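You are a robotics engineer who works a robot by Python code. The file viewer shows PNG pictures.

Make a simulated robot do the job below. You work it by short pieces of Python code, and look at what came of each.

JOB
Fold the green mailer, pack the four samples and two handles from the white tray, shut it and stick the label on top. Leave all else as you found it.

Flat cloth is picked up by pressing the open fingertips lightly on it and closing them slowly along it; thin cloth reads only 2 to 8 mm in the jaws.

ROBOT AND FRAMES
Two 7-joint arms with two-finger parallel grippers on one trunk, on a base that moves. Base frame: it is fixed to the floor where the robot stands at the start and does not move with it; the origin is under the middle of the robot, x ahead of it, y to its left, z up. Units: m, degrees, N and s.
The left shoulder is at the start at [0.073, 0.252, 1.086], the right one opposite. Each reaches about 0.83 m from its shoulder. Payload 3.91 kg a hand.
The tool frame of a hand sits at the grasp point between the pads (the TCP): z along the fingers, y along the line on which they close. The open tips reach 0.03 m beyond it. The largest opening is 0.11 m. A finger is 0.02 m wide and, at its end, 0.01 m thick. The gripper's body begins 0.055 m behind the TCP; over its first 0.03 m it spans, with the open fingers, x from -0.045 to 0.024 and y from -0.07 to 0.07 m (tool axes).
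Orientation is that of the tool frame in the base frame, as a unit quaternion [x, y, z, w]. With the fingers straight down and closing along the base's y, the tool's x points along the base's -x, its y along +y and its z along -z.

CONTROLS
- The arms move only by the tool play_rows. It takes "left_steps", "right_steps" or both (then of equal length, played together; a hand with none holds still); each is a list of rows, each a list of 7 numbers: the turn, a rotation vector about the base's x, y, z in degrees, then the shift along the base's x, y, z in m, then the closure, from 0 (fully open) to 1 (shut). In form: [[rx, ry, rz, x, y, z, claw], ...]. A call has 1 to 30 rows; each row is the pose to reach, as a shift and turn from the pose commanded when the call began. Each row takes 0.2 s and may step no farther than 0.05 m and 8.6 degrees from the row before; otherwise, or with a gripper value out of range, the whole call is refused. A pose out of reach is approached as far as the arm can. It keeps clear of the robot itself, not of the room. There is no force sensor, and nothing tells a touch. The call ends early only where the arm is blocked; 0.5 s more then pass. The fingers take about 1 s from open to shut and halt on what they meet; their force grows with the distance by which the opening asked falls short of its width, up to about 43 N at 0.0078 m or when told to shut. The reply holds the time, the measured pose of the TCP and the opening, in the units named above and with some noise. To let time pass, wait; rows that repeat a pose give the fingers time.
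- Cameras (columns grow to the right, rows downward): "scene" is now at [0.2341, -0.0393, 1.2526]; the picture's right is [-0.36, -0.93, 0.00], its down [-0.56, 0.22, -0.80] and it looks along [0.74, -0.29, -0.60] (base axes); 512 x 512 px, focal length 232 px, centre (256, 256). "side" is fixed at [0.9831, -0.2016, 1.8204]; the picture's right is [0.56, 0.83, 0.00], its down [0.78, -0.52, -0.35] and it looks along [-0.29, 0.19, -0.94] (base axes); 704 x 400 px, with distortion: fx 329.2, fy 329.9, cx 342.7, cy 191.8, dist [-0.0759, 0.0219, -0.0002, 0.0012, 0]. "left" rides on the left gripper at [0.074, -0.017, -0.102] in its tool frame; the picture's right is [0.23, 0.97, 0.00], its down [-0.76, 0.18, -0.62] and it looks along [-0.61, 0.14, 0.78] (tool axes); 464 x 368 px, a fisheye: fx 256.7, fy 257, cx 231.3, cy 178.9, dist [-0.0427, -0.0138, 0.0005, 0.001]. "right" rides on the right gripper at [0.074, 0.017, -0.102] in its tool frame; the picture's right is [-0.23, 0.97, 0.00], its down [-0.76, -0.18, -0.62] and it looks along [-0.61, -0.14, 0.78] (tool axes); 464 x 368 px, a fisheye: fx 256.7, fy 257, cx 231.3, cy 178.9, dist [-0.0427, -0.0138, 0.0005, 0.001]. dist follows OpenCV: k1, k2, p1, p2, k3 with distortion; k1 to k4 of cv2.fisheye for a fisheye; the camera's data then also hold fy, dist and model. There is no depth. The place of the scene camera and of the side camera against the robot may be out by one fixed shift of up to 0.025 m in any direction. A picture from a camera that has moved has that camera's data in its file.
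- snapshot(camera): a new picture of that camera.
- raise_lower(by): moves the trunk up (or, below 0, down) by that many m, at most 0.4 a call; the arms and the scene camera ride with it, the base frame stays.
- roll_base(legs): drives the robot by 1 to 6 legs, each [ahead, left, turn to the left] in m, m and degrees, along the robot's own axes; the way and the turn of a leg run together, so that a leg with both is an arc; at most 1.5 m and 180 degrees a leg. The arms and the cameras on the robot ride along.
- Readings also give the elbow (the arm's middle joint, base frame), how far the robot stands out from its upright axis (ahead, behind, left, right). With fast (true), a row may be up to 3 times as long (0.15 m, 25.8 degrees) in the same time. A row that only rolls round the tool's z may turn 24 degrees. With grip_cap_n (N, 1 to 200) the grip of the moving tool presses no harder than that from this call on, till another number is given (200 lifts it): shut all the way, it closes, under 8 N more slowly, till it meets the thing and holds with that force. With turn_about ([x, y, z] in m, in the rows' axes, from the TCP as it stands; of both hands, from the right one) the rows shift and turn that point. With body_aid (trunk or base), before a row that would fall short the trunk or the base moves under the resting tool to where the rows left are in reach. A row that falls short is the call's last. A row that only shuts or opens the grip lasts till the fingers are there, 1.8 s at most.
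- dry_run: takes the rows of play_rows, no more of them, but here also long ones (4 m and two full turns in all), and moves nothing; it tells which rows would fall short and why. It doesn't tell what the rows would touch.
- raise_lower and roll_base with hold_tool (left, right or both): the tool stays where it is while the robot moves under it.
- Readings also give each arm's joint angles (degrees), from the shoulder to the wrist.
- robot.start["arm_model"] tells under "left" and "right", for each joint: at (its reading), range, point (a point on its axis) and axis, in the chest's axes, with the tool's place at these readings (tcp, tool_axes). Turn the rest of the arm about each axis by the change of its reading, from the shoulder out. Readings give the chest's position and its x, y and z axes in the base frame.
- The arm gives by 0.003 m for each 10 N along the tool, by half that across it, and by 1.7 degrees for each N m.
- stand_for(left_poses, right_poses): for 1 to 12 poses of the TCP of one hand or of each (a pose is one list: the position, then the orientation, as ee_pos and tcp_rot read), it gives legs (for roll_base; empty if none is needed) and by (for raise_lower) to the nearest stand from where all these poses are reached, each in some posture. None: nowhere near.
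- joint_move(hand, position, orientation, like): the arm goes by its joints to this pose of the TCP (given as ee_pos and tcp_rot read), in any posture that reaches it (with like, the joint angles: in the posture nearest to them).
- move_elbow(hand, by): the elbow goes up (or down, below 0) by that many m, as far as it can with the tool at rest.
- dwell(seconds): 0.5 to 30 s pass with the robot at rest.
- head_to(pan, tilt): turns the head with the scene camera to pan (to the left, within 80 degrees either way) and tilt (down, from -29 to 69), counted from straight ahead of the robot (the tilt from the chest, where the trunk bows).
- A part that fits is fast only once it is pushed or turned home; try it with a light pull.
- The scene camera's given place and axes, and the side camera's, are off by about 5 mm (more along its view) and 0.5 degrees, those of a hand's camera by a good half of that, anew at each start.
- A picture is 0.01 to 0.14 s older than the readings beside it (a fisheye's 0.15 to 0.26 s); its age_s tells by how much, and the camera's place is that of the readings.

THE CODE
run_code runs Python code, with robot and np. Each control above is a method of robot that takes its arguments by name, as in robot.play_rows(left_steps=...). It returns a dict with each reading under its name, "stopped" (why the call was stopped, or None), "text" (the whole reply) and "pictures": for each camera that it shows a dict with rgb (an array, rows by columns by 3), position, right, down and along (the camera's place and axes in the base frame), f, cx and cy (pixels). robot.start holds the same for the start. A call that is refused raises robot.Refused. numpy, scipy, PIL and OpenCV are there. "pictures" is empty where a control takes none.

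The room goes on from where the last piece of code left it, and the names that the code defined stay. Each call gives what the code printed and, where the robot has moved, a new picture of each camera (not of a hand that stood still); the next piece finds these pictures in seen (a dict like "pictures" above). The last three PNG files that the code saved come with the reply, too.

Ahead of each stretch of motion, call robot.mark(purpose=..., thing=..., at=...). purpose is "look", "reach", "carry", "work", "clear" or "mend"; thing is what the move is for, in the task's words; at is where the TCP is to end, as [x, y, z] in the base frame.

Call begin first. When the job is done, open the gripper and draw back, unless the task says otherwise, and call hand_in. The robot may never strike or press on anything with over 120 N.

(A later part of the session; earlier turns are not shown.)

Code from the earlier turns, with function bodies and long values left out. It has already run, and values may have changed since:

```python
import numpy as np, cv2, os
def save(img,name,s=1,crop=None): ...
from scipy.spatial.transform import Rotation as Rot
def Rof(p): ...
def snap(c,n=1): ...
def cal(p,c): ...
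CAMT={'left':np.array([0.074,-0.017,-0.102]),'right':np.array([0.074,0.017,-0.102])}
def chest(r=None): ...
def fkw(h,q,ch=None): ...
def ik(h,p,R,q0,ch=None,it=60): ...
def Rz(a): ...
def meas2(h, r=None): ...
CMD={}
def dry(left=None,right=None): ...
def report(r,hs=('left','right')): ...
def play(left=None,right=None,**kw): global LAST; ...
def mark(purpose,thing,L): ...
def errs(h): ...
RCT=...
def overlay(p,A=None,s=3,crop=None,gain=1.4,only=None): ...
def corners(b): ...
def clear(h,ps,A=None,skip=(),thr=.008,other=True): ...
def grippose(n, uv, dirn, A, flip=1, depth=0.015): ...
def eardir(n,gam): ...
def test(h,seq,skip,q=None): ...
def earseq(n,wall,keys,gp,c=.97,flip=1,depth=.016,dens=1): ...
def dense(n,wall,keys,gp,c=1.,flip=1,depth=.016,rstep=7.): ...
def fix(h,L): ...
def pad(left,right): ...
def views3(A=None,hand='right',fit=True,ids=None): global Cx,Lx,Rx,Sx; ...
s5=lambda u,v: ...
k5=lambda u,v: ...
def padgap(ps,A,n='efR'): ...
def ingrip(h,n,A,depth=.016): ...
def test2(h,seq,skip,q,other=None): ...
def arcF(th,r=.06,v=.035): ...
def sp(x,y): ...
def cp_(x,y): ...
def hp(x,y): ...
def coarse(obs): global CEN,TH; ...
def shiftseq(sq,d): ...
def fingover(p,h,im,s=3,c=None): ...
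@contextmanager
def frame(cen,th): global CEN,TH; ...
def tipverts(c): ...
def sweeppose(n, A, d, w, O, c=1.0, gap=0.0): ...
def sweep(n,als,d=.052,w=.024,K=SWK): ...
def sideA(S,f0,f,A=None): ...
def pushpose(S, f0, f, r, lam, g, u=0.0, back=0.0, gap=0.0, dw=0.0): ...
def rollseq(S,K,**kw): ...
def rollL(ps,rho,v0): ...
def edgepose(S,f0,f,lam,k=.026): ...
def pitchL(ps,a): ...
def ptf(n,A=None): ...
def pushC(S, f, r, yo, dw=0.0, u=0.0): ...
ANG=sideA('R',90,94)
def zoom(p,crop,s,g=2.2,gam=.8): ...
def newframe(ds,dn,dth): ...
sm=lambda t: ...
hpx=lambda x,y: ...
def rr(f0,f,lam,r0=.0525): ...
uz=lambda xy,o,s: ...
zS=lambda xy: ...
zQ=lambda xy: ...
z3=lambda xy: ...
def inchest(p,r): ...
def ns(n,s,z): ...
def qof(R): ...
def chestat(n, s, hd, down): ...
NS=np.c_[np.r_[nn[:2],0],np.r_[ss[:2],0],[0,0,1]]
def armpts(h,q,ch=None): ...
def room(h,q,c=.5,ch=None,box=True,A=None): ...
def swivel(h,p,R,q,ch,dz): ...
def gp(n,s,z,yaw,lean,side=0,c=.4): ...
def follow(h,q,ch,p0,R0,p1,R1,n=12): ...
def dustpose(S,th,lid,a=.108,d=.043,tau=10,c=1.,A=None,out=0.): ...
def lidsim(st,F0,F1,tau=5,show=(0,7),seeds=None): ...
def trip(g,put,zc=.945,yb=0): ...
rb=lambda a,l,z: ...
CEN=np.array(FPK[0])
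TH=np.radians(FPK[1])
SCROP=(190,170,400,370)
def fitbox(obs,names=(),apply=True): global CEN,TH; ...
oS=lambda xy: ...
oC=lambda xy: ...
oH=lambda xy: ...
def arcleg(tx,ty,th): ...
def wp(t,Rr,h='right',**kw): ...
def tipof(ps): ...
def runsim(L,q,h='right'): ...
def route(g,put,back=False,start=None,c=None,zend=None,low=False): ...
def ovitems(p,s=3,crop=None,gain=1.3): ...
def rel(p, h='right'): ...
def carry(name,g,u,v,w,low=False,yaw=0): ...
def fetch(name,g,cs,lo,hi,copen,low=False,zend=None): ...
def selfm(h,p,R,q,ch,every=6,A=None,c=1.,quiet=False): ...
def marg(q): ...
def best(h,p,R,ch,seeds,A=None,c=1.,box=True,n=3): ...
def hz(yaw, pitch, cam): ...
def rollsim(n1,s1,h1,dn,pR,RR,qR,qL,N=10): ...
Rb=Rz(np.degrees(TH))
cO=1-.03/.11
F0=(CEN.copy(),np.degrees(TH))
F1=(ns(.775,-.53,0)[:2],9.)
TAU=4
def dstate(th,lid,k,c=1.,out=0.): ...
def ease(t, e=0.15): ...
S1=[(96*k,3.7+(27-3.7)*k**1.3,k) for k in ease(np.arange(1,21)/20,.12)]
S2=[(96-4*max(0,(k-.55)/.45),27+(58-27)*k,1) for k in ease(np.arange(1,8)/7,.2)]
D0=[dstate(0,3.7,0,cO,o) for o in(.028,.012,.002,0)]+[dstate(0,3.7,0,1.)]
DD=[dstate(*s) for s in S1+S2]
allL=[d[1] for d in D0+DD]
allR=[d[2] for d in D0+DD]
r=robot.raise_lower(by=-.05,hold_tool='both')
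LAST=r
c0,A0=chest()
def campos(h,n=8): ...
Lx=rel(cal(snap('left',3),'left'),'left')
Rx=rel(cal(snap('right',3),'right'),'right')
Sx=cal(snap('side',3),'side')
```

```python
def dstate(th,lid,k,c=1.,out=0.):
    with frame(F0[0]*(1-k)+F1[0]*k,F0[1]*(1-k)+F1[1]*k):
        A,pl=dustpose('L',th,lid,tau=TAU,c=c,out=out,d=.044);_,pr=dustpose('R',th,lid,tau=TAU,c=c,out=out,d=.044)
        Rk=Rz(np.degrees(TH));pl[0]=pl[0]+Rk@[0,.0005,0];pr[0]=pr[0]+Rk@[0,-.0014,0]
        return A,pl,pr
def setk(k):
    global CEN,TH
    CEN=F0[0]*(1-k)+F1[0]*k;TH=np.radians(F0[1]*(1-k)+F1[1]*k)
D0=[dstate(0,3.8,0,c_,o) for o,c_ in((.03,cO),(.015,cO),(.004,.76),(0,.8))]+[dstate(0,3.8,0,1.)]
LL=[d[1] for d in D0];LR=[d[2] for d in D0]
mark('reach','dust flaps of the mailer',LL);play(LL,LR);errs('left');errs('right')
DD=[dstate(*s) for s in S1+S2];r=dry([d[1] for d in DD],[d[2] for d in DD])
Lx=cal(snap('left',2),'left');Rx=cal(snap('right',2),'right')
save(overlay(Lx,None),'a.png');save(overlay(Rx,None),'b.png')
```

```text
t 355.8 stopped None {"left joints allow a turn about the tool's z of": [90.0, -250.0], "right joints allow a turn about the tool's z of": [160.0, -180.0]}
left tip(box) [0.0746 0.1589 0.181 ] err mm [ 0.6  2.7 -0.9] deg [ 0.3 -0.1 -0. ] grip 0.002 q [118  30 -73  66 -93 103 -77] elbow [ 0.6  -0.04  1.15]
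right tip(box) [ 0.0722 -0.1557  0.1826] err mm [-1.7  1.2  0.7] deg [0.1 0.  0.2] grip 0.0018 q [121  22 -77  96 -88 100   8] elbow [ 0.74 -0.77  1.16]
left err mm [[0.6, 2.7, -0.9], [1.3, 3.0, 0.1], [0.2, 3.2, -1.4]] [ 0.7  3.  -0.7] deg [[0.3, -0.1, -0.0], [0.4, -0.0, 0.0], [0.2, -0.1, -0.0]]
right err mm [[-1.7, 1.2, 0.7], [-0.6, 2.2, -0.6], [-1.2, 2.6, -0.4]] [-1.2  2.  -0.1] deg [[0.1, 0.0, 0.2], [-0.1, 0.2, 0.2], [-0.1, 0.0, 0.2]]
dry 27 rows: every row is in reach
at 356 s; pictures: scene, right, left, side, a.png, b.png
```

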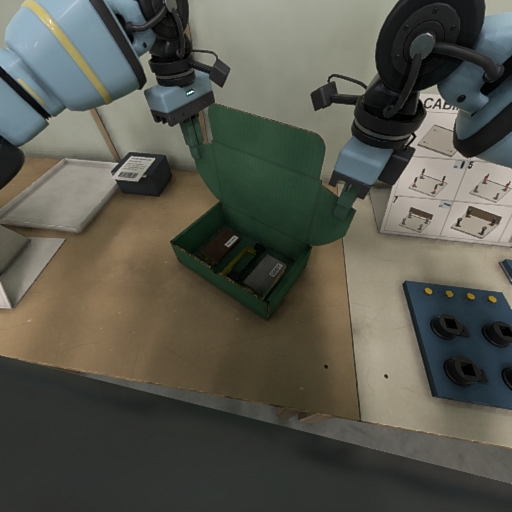

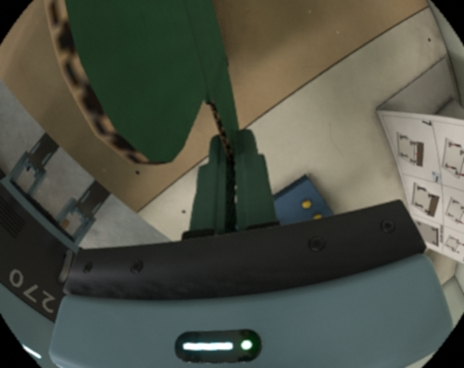

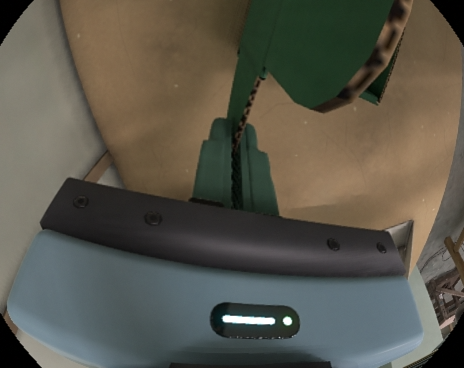

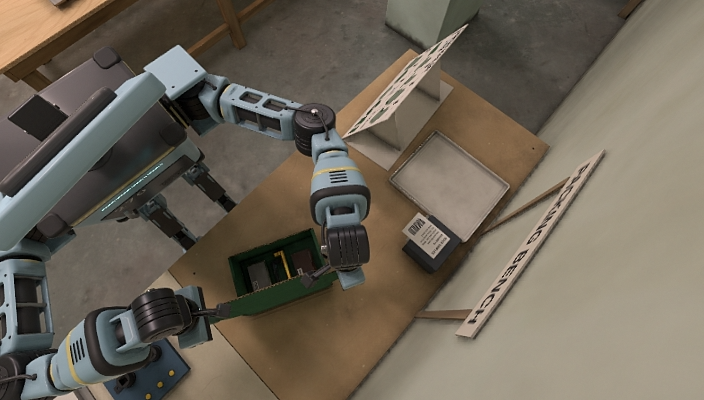

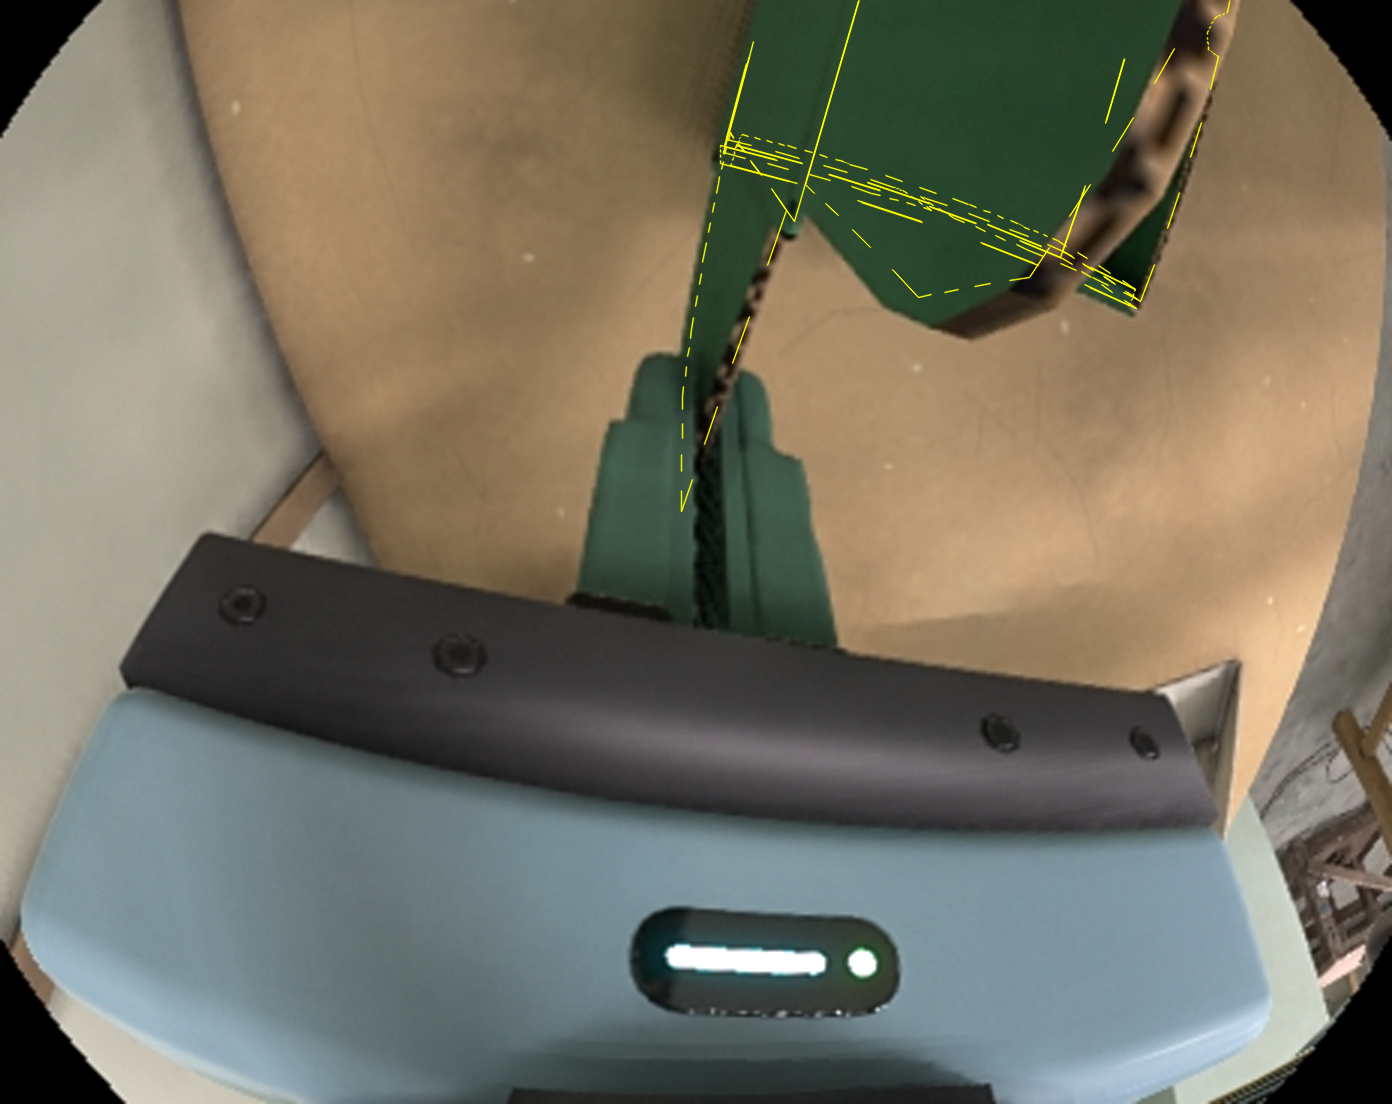

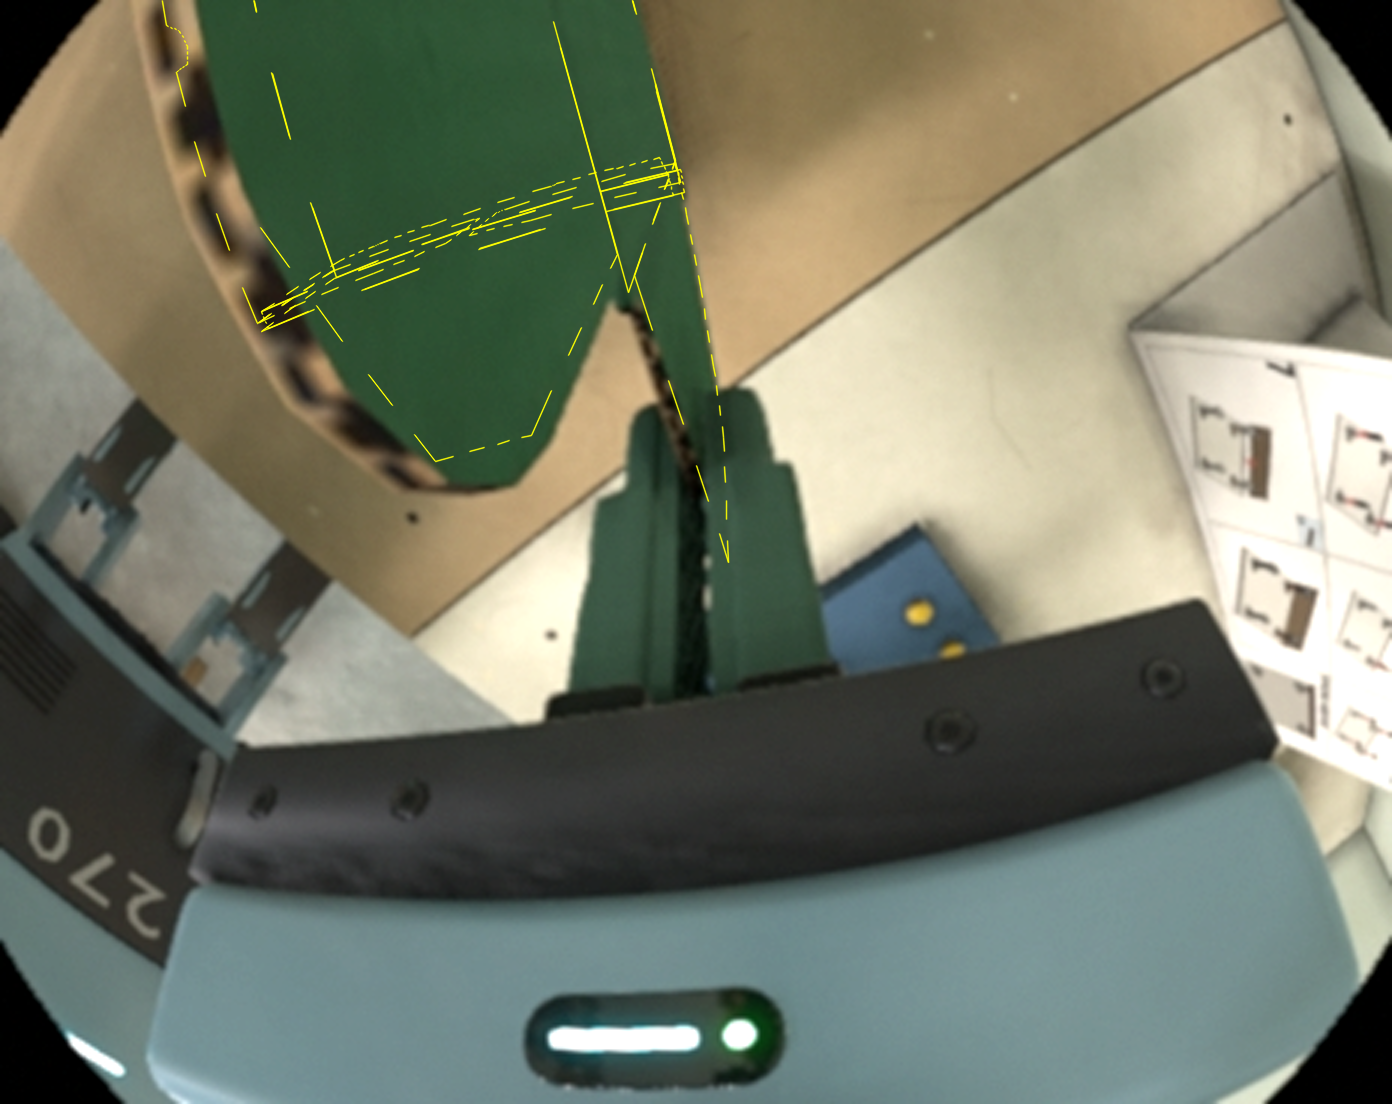

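```python
Lr=rel(Lx,'left');Rr_=rel(Rx,'right')
save(overlay(Lr,None,s=10,crop=(220,30,330,130),gain=1.8),'a.png');save(overlay(Rr_,None,s=10,crop=(150,50,260,150),gain=1.6),'b.png')
```

```text
at 356 s; pictures: a.png, b.png
```

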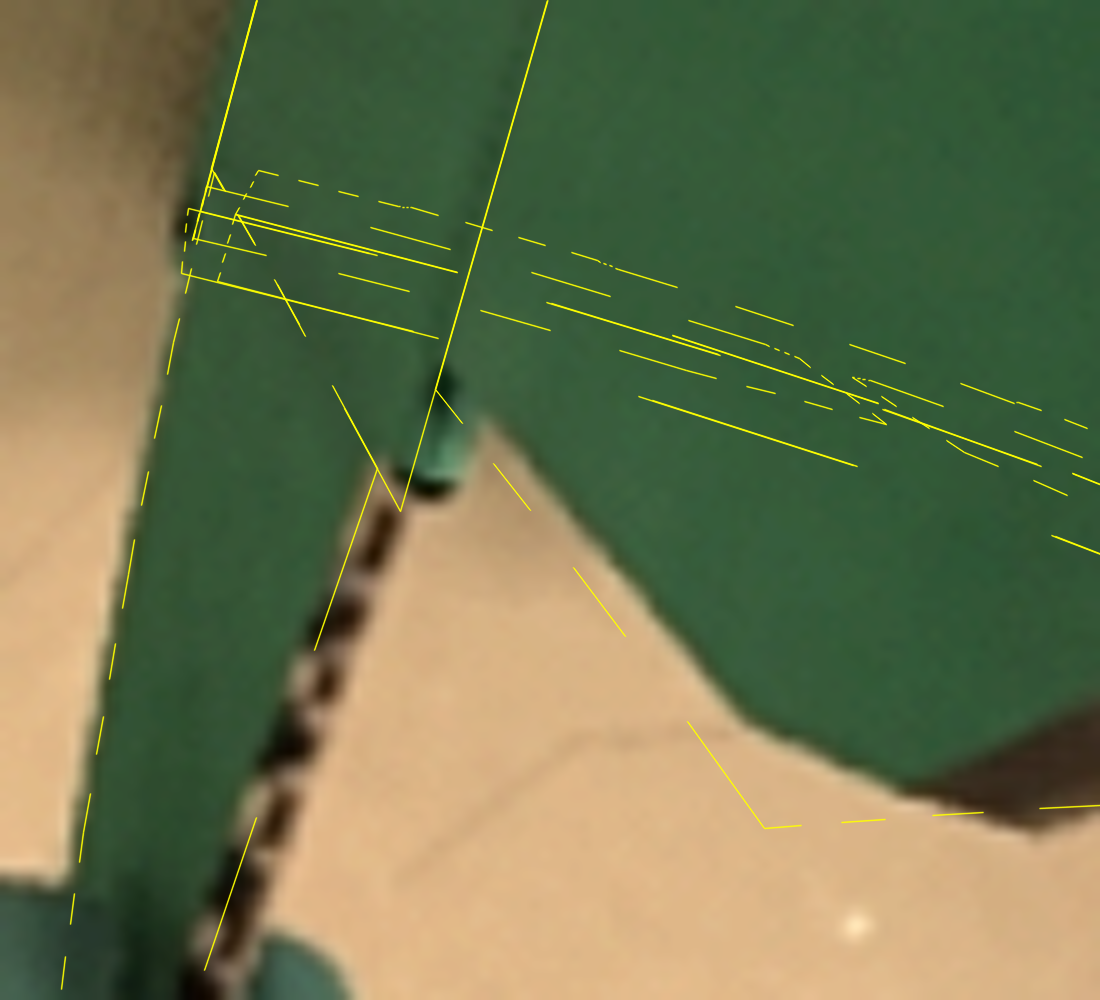

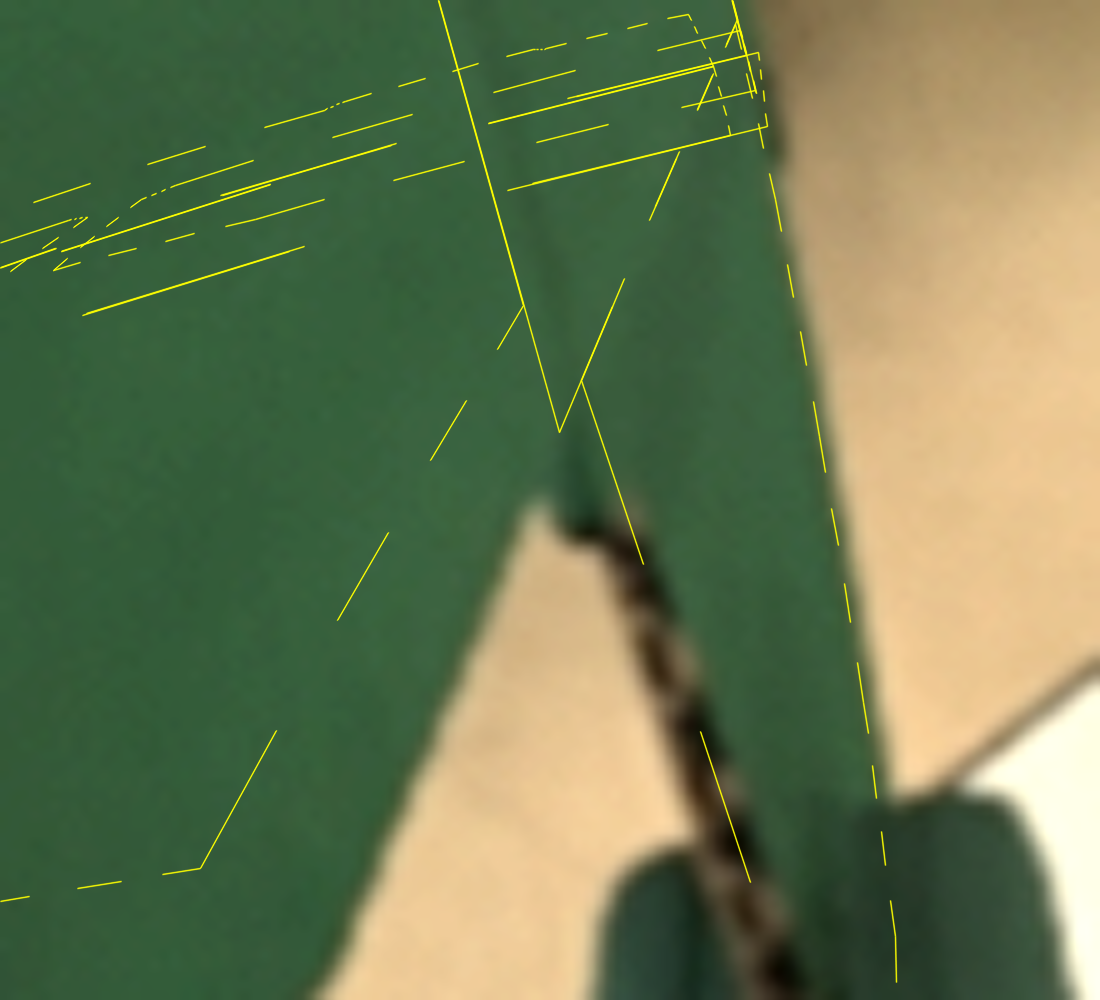

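```python
def dstate(th,lid,k,c=1.,out=0.):
    with frame(F0[0]*(1-k)+F1[0]*k,F0[1]*(1-k)+F1[1]*k):
        A,pl=dustpose('L',th,lid,tau=TAU,c=c,out=out,d=.045);_,pr=dustpose('R',th,lid,tau=TAU,c=c,out=out,d=.042)
        Rk=Rz(np.degrees(TH));pl[0]=pl[0]+Rk@[0,-.0005,0];pr[0]=pr[0]+Rk@[0,-.0034,0]
        return A,pl,pr
d=dstate(0,3.8,0);print((d[1][0]-CMD['left'][0])*1e3,(d[2][0]-CMD['right'][0])*1e3)
DD=[dstate(*s) for s in S1];LL=[d[1] for d in DD];LR=[d[2] for d in DD]
mark('work','dust flaps of the mailer',LL);play(LL,LR)
setk(1);ANG.update(DD[-1][0]);errs('left');errs('right')
Lx=cal(snap('left',2),'left');Rx=cal(snap('right',2),'right');Cx=cal(snap('scene',2),'scene')
save(overlay(Lx,None),'a.png');save(overlay(Rx,None),'b.png');CCROP=(130,110,390,330);save(overlay(Cx,None,s=5,crop=CCROP),'c.png')
```

```text
[0. 0. 0.] [0. 0. 0.]
t 360.3 stopped None {"left joints allow a turn about the tool's z of": [250.0, -110.0], "right joints allow a turn about the tool's z of": [110.0, -260.0]}
left tip(box) [0.0542 0.0633 0.1497] err mm [-1.   1.2 -1.7] deg [ 0.1  0.2 -0.2] grip 0.002 q [ 107   36  -71  111 -121   96   73] elbow [ 0.58 -0.01  1.1 ]
right tip(box) [ 0.1411 -0.1341  0.1524] err mm [-0.9  2.3 -0.3] deg [-0.  -0.1  0.5] grip 0.0018 q [ 117   24  -82  104 -118   92   83] elbow [ 0.74 -0.78  1.14]
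left err mm [[-0.5, 1.5, -1.7], [-1.7, 1.5, -1.7], [-0.9, 1.5, -1.9]] [-1.   1.5 -1.8] deg [[0.1, 0.2, -0.2], [0.2, 0.2, -0.1], [0.3, 0.2, -0.1]]
right err mm [[0.0, 2.5, -0.3], [-0.3, 1.8, -0.8], [-0.5, 1.9, -0.7]] [-0.2  2.1 -0.6] deg [[-0.1, -0.0, 0.5], [0.0, 0.1, 0.6], [-0.1, 0.0, 0.5]]
at 360 s; pictures: scene, right, left, side, a.png, b.png, c.png
```

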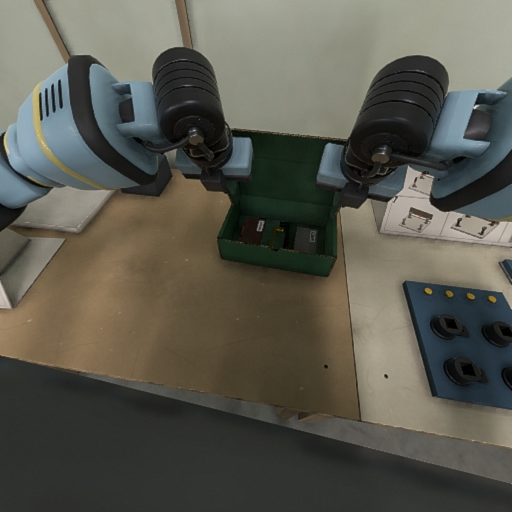

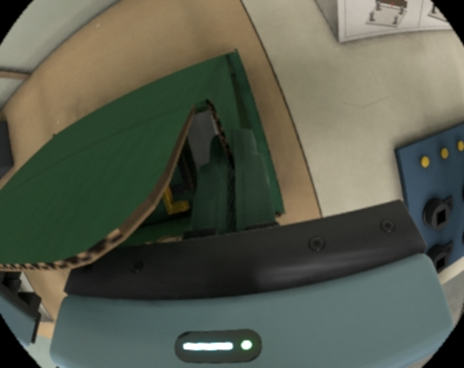

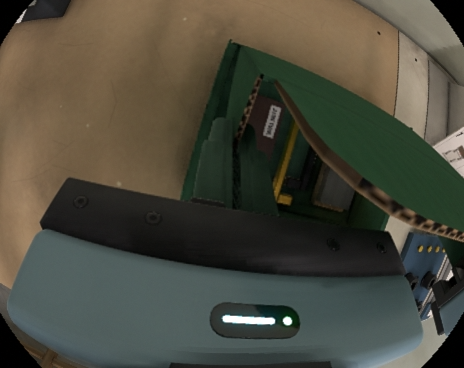

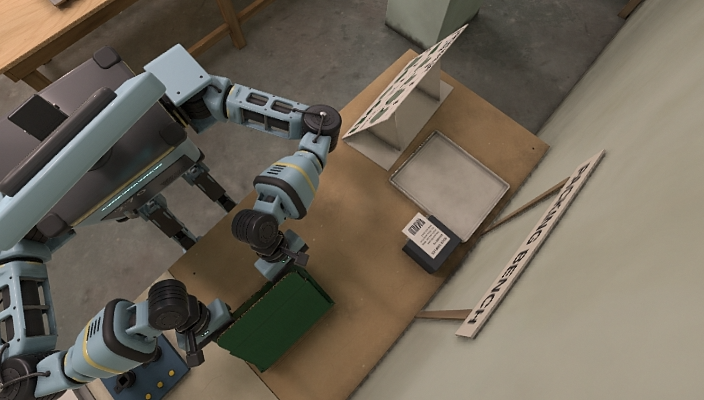

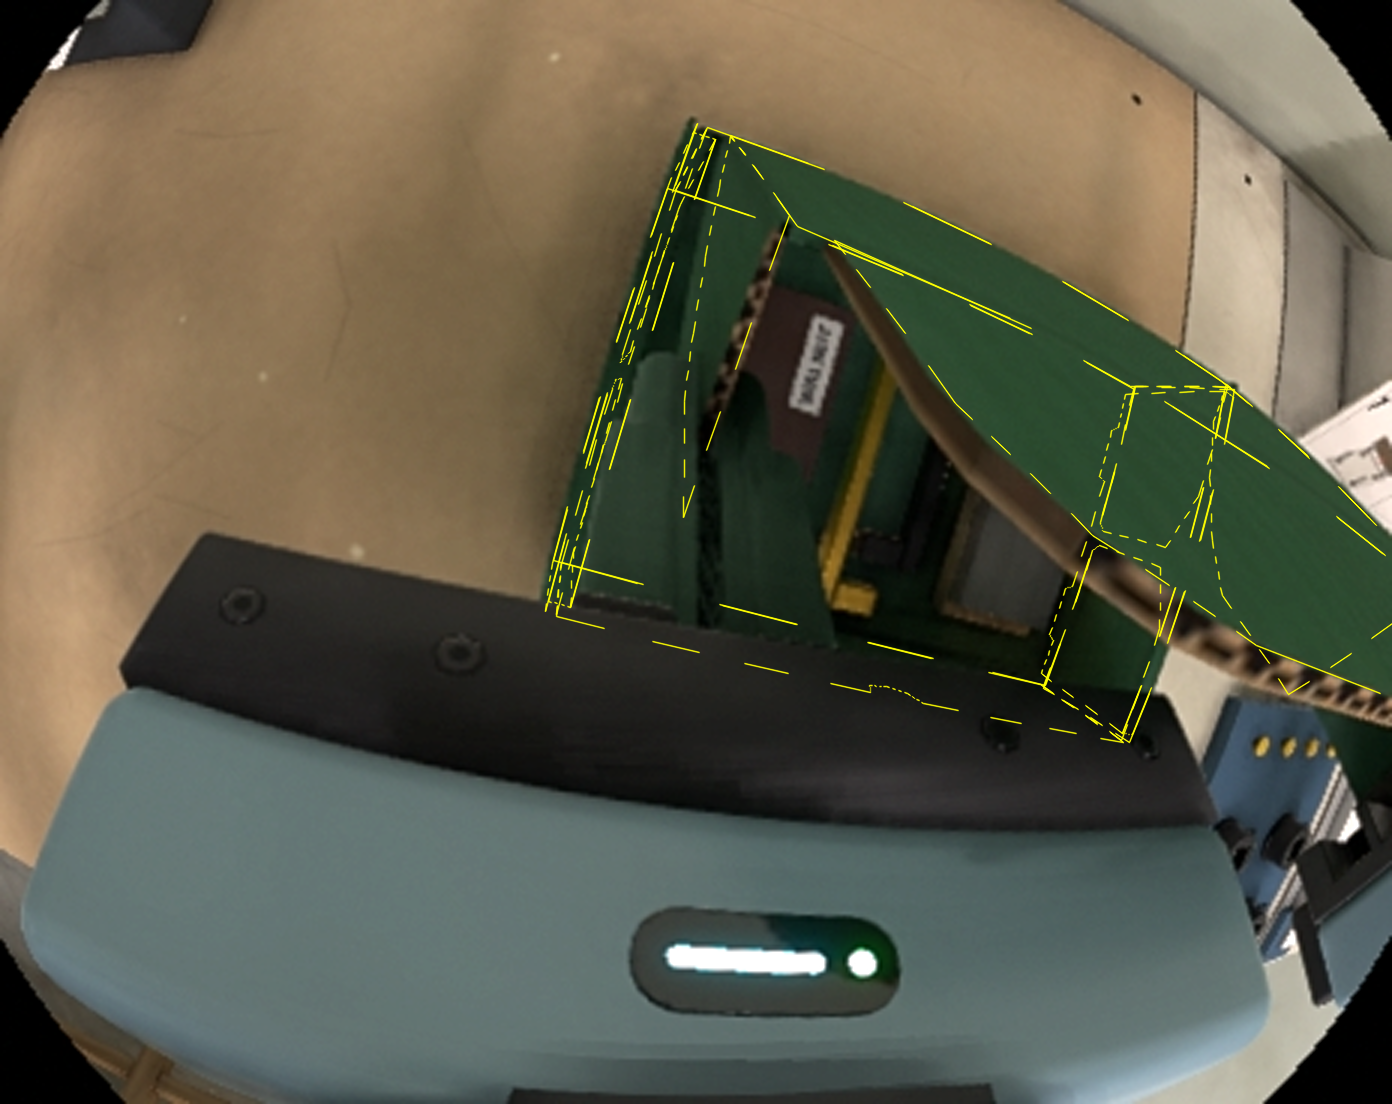

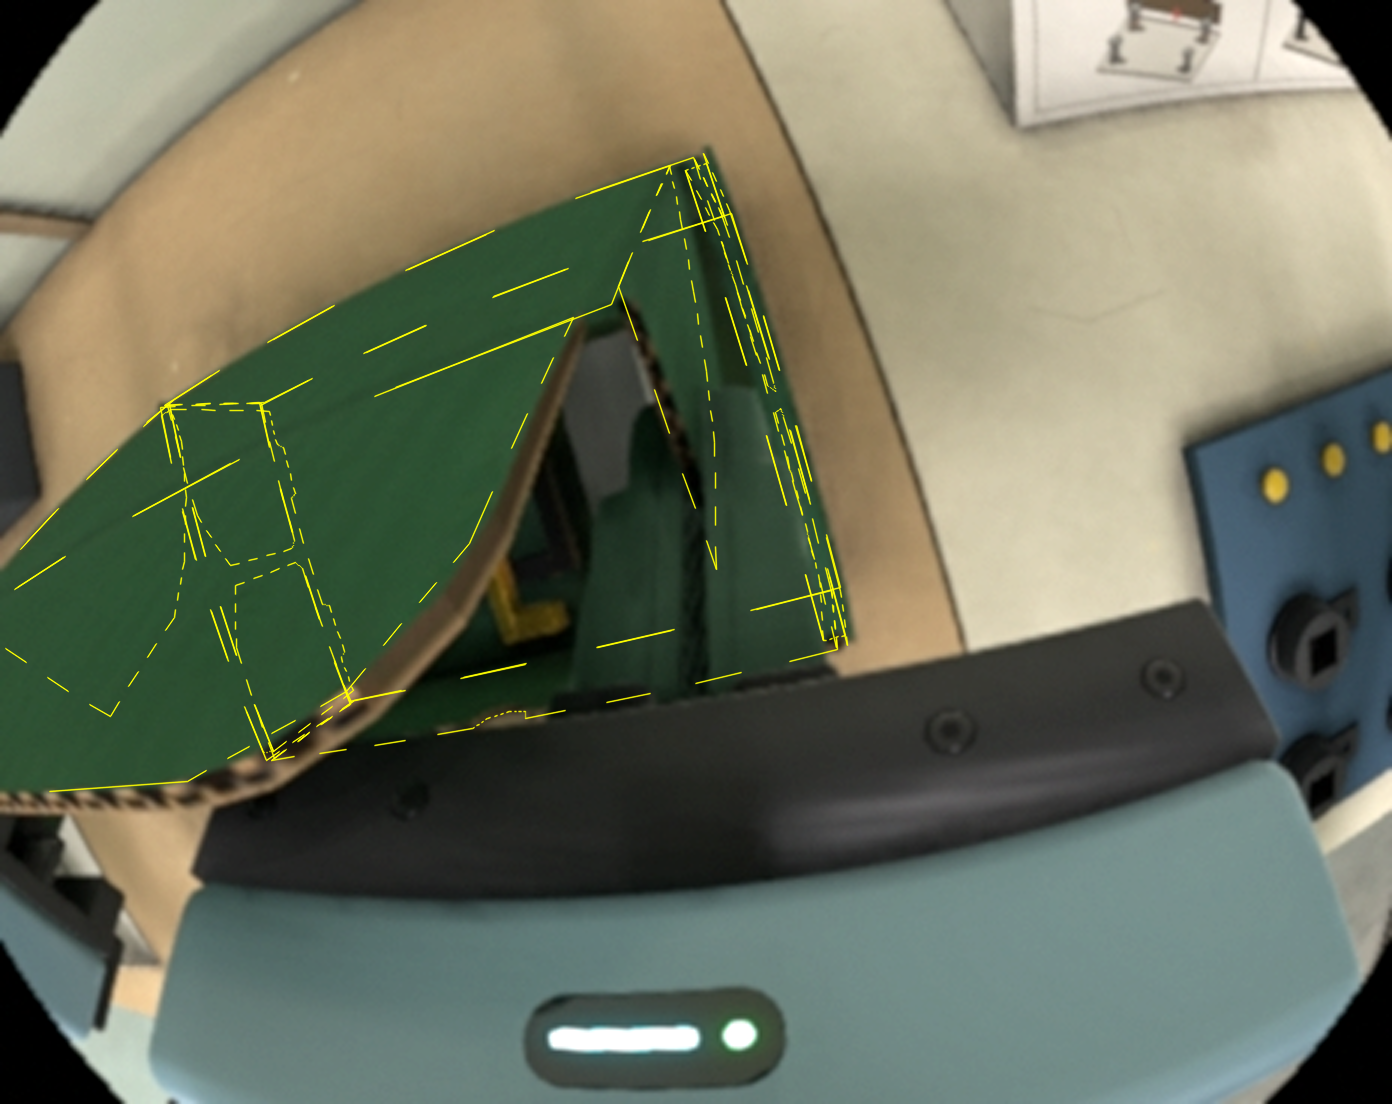

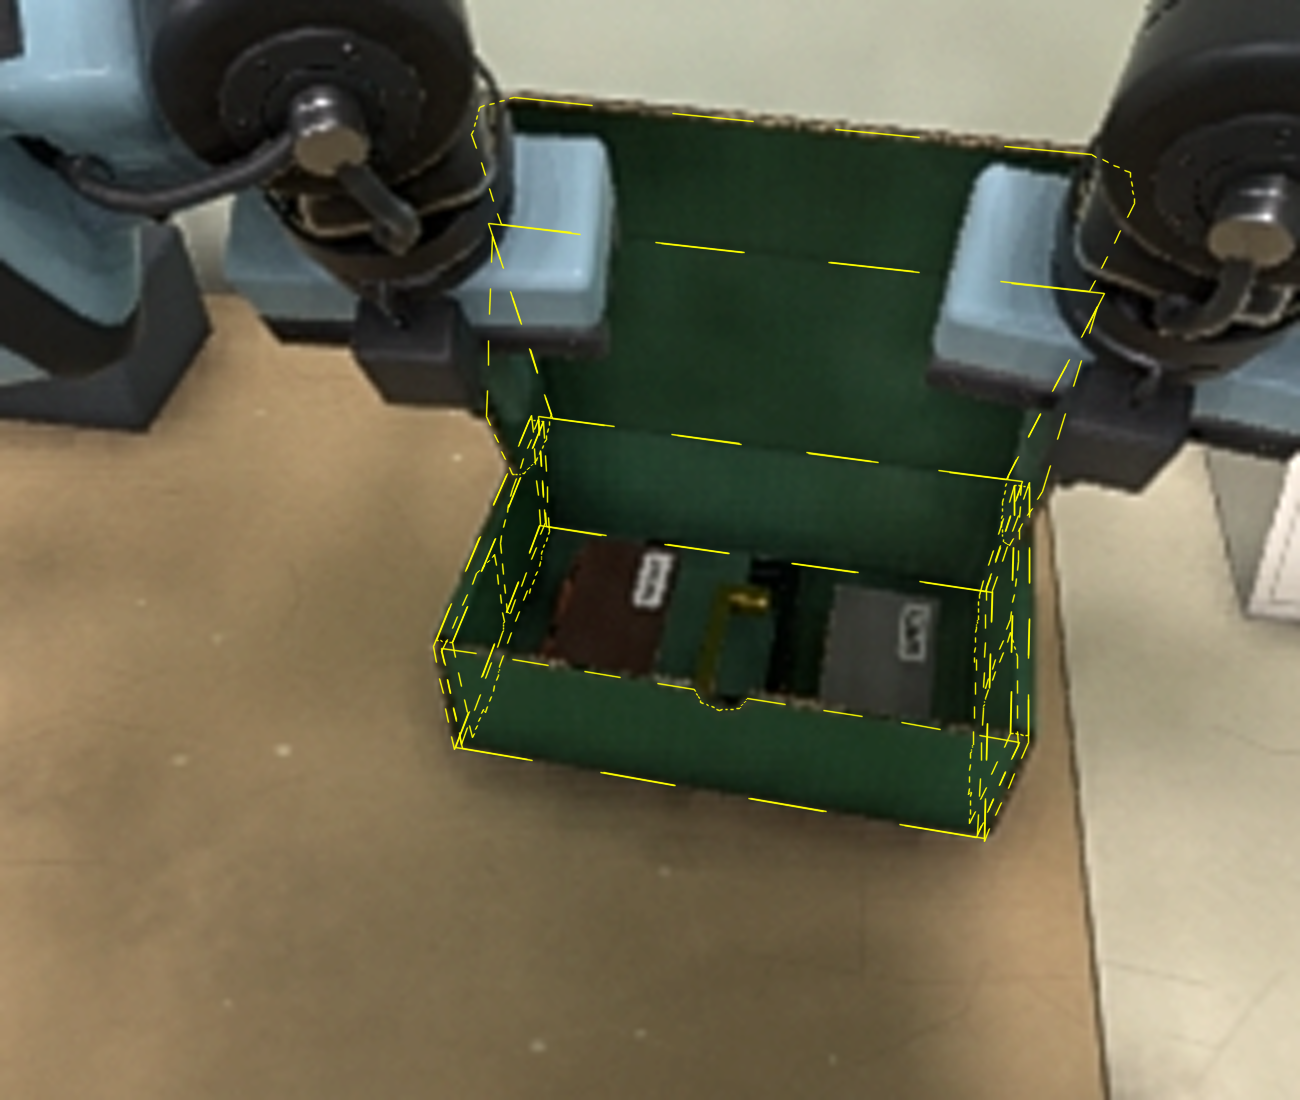

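```python
S2=[(96-4*max(0,(k-.6)/.4),27+(58-27)*k,1) for k in ease(np.arange(1,9)/8,.2)]
DD=[dstate(*s) for s in S2];LL=[d[1] for d in DD];LR=[d[2] for d in DD]
r=dry(LL,LR);assert 'every row' in r['text']
mark('work','lid of the mailer',LL);play(LL,LR)
ANG.update(DD[-1][0]);errs('left');errs('right')
Lx=cal(snap('left',2),'left');Rx=cal(snap('right',2),'right');Cx=cal(snap('scene',2),'scene')
save(overlay(Lx,None),'a.png');save(overlay(Rx,None),'b.png');save(overlay(Cx,None,s=5,crop=CCROP),'c.png')
```

```text
dry 8 rows: every row is in reach
t 362.6 stopped None {"left joints allow a turn about the tool's z of": [310.0, -60.0], "right joints allow a turn about the tool's z of": [70.0, -320.0]}
left tip(box) [-0.0358  0.1101  0.0945] err mm [ 0.1  0.8 -0.5] deg [ 0.3  0.2 -0.4] grip 0.002 q [ 121   40 -116  131 -164   83  110] elbow [0.56 0.01 1.15]
right tip(box) [-0.0359 -0.1124  0.0978] err mm [-1.7  1.   0.2] deg [-0.2  0.   0.2] grip 0.0018 q [ 111   26 -103  124 -162   94  105] elbow [ 0.73 -0.79  1.11]
left err mm [[0.1, 0.8, -0.5], [-1.7, -1.8, -1.3], [-0.5, -0.3, -1.4]] [-0.7 -0.4 -1.1] deg [[0.3, 0.2, -0.4], [0.2, 0.2, -0.4], [0.3, 0.1, -0.3]]
right err mm [[-1.7, 1.0, 0.2], [-2.2, 1.0, 0.4], [-1.6, 0.9, -0.1]] [-1.8  1.   0.2] deg [[-0.2, 0.0, 0.2], [-0.1, 0.2, 0.2], [-0.2, 0.2, 0.1]]
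at 363 s; pictures: scene, right, left, side, a.png, b.png, c.png
```

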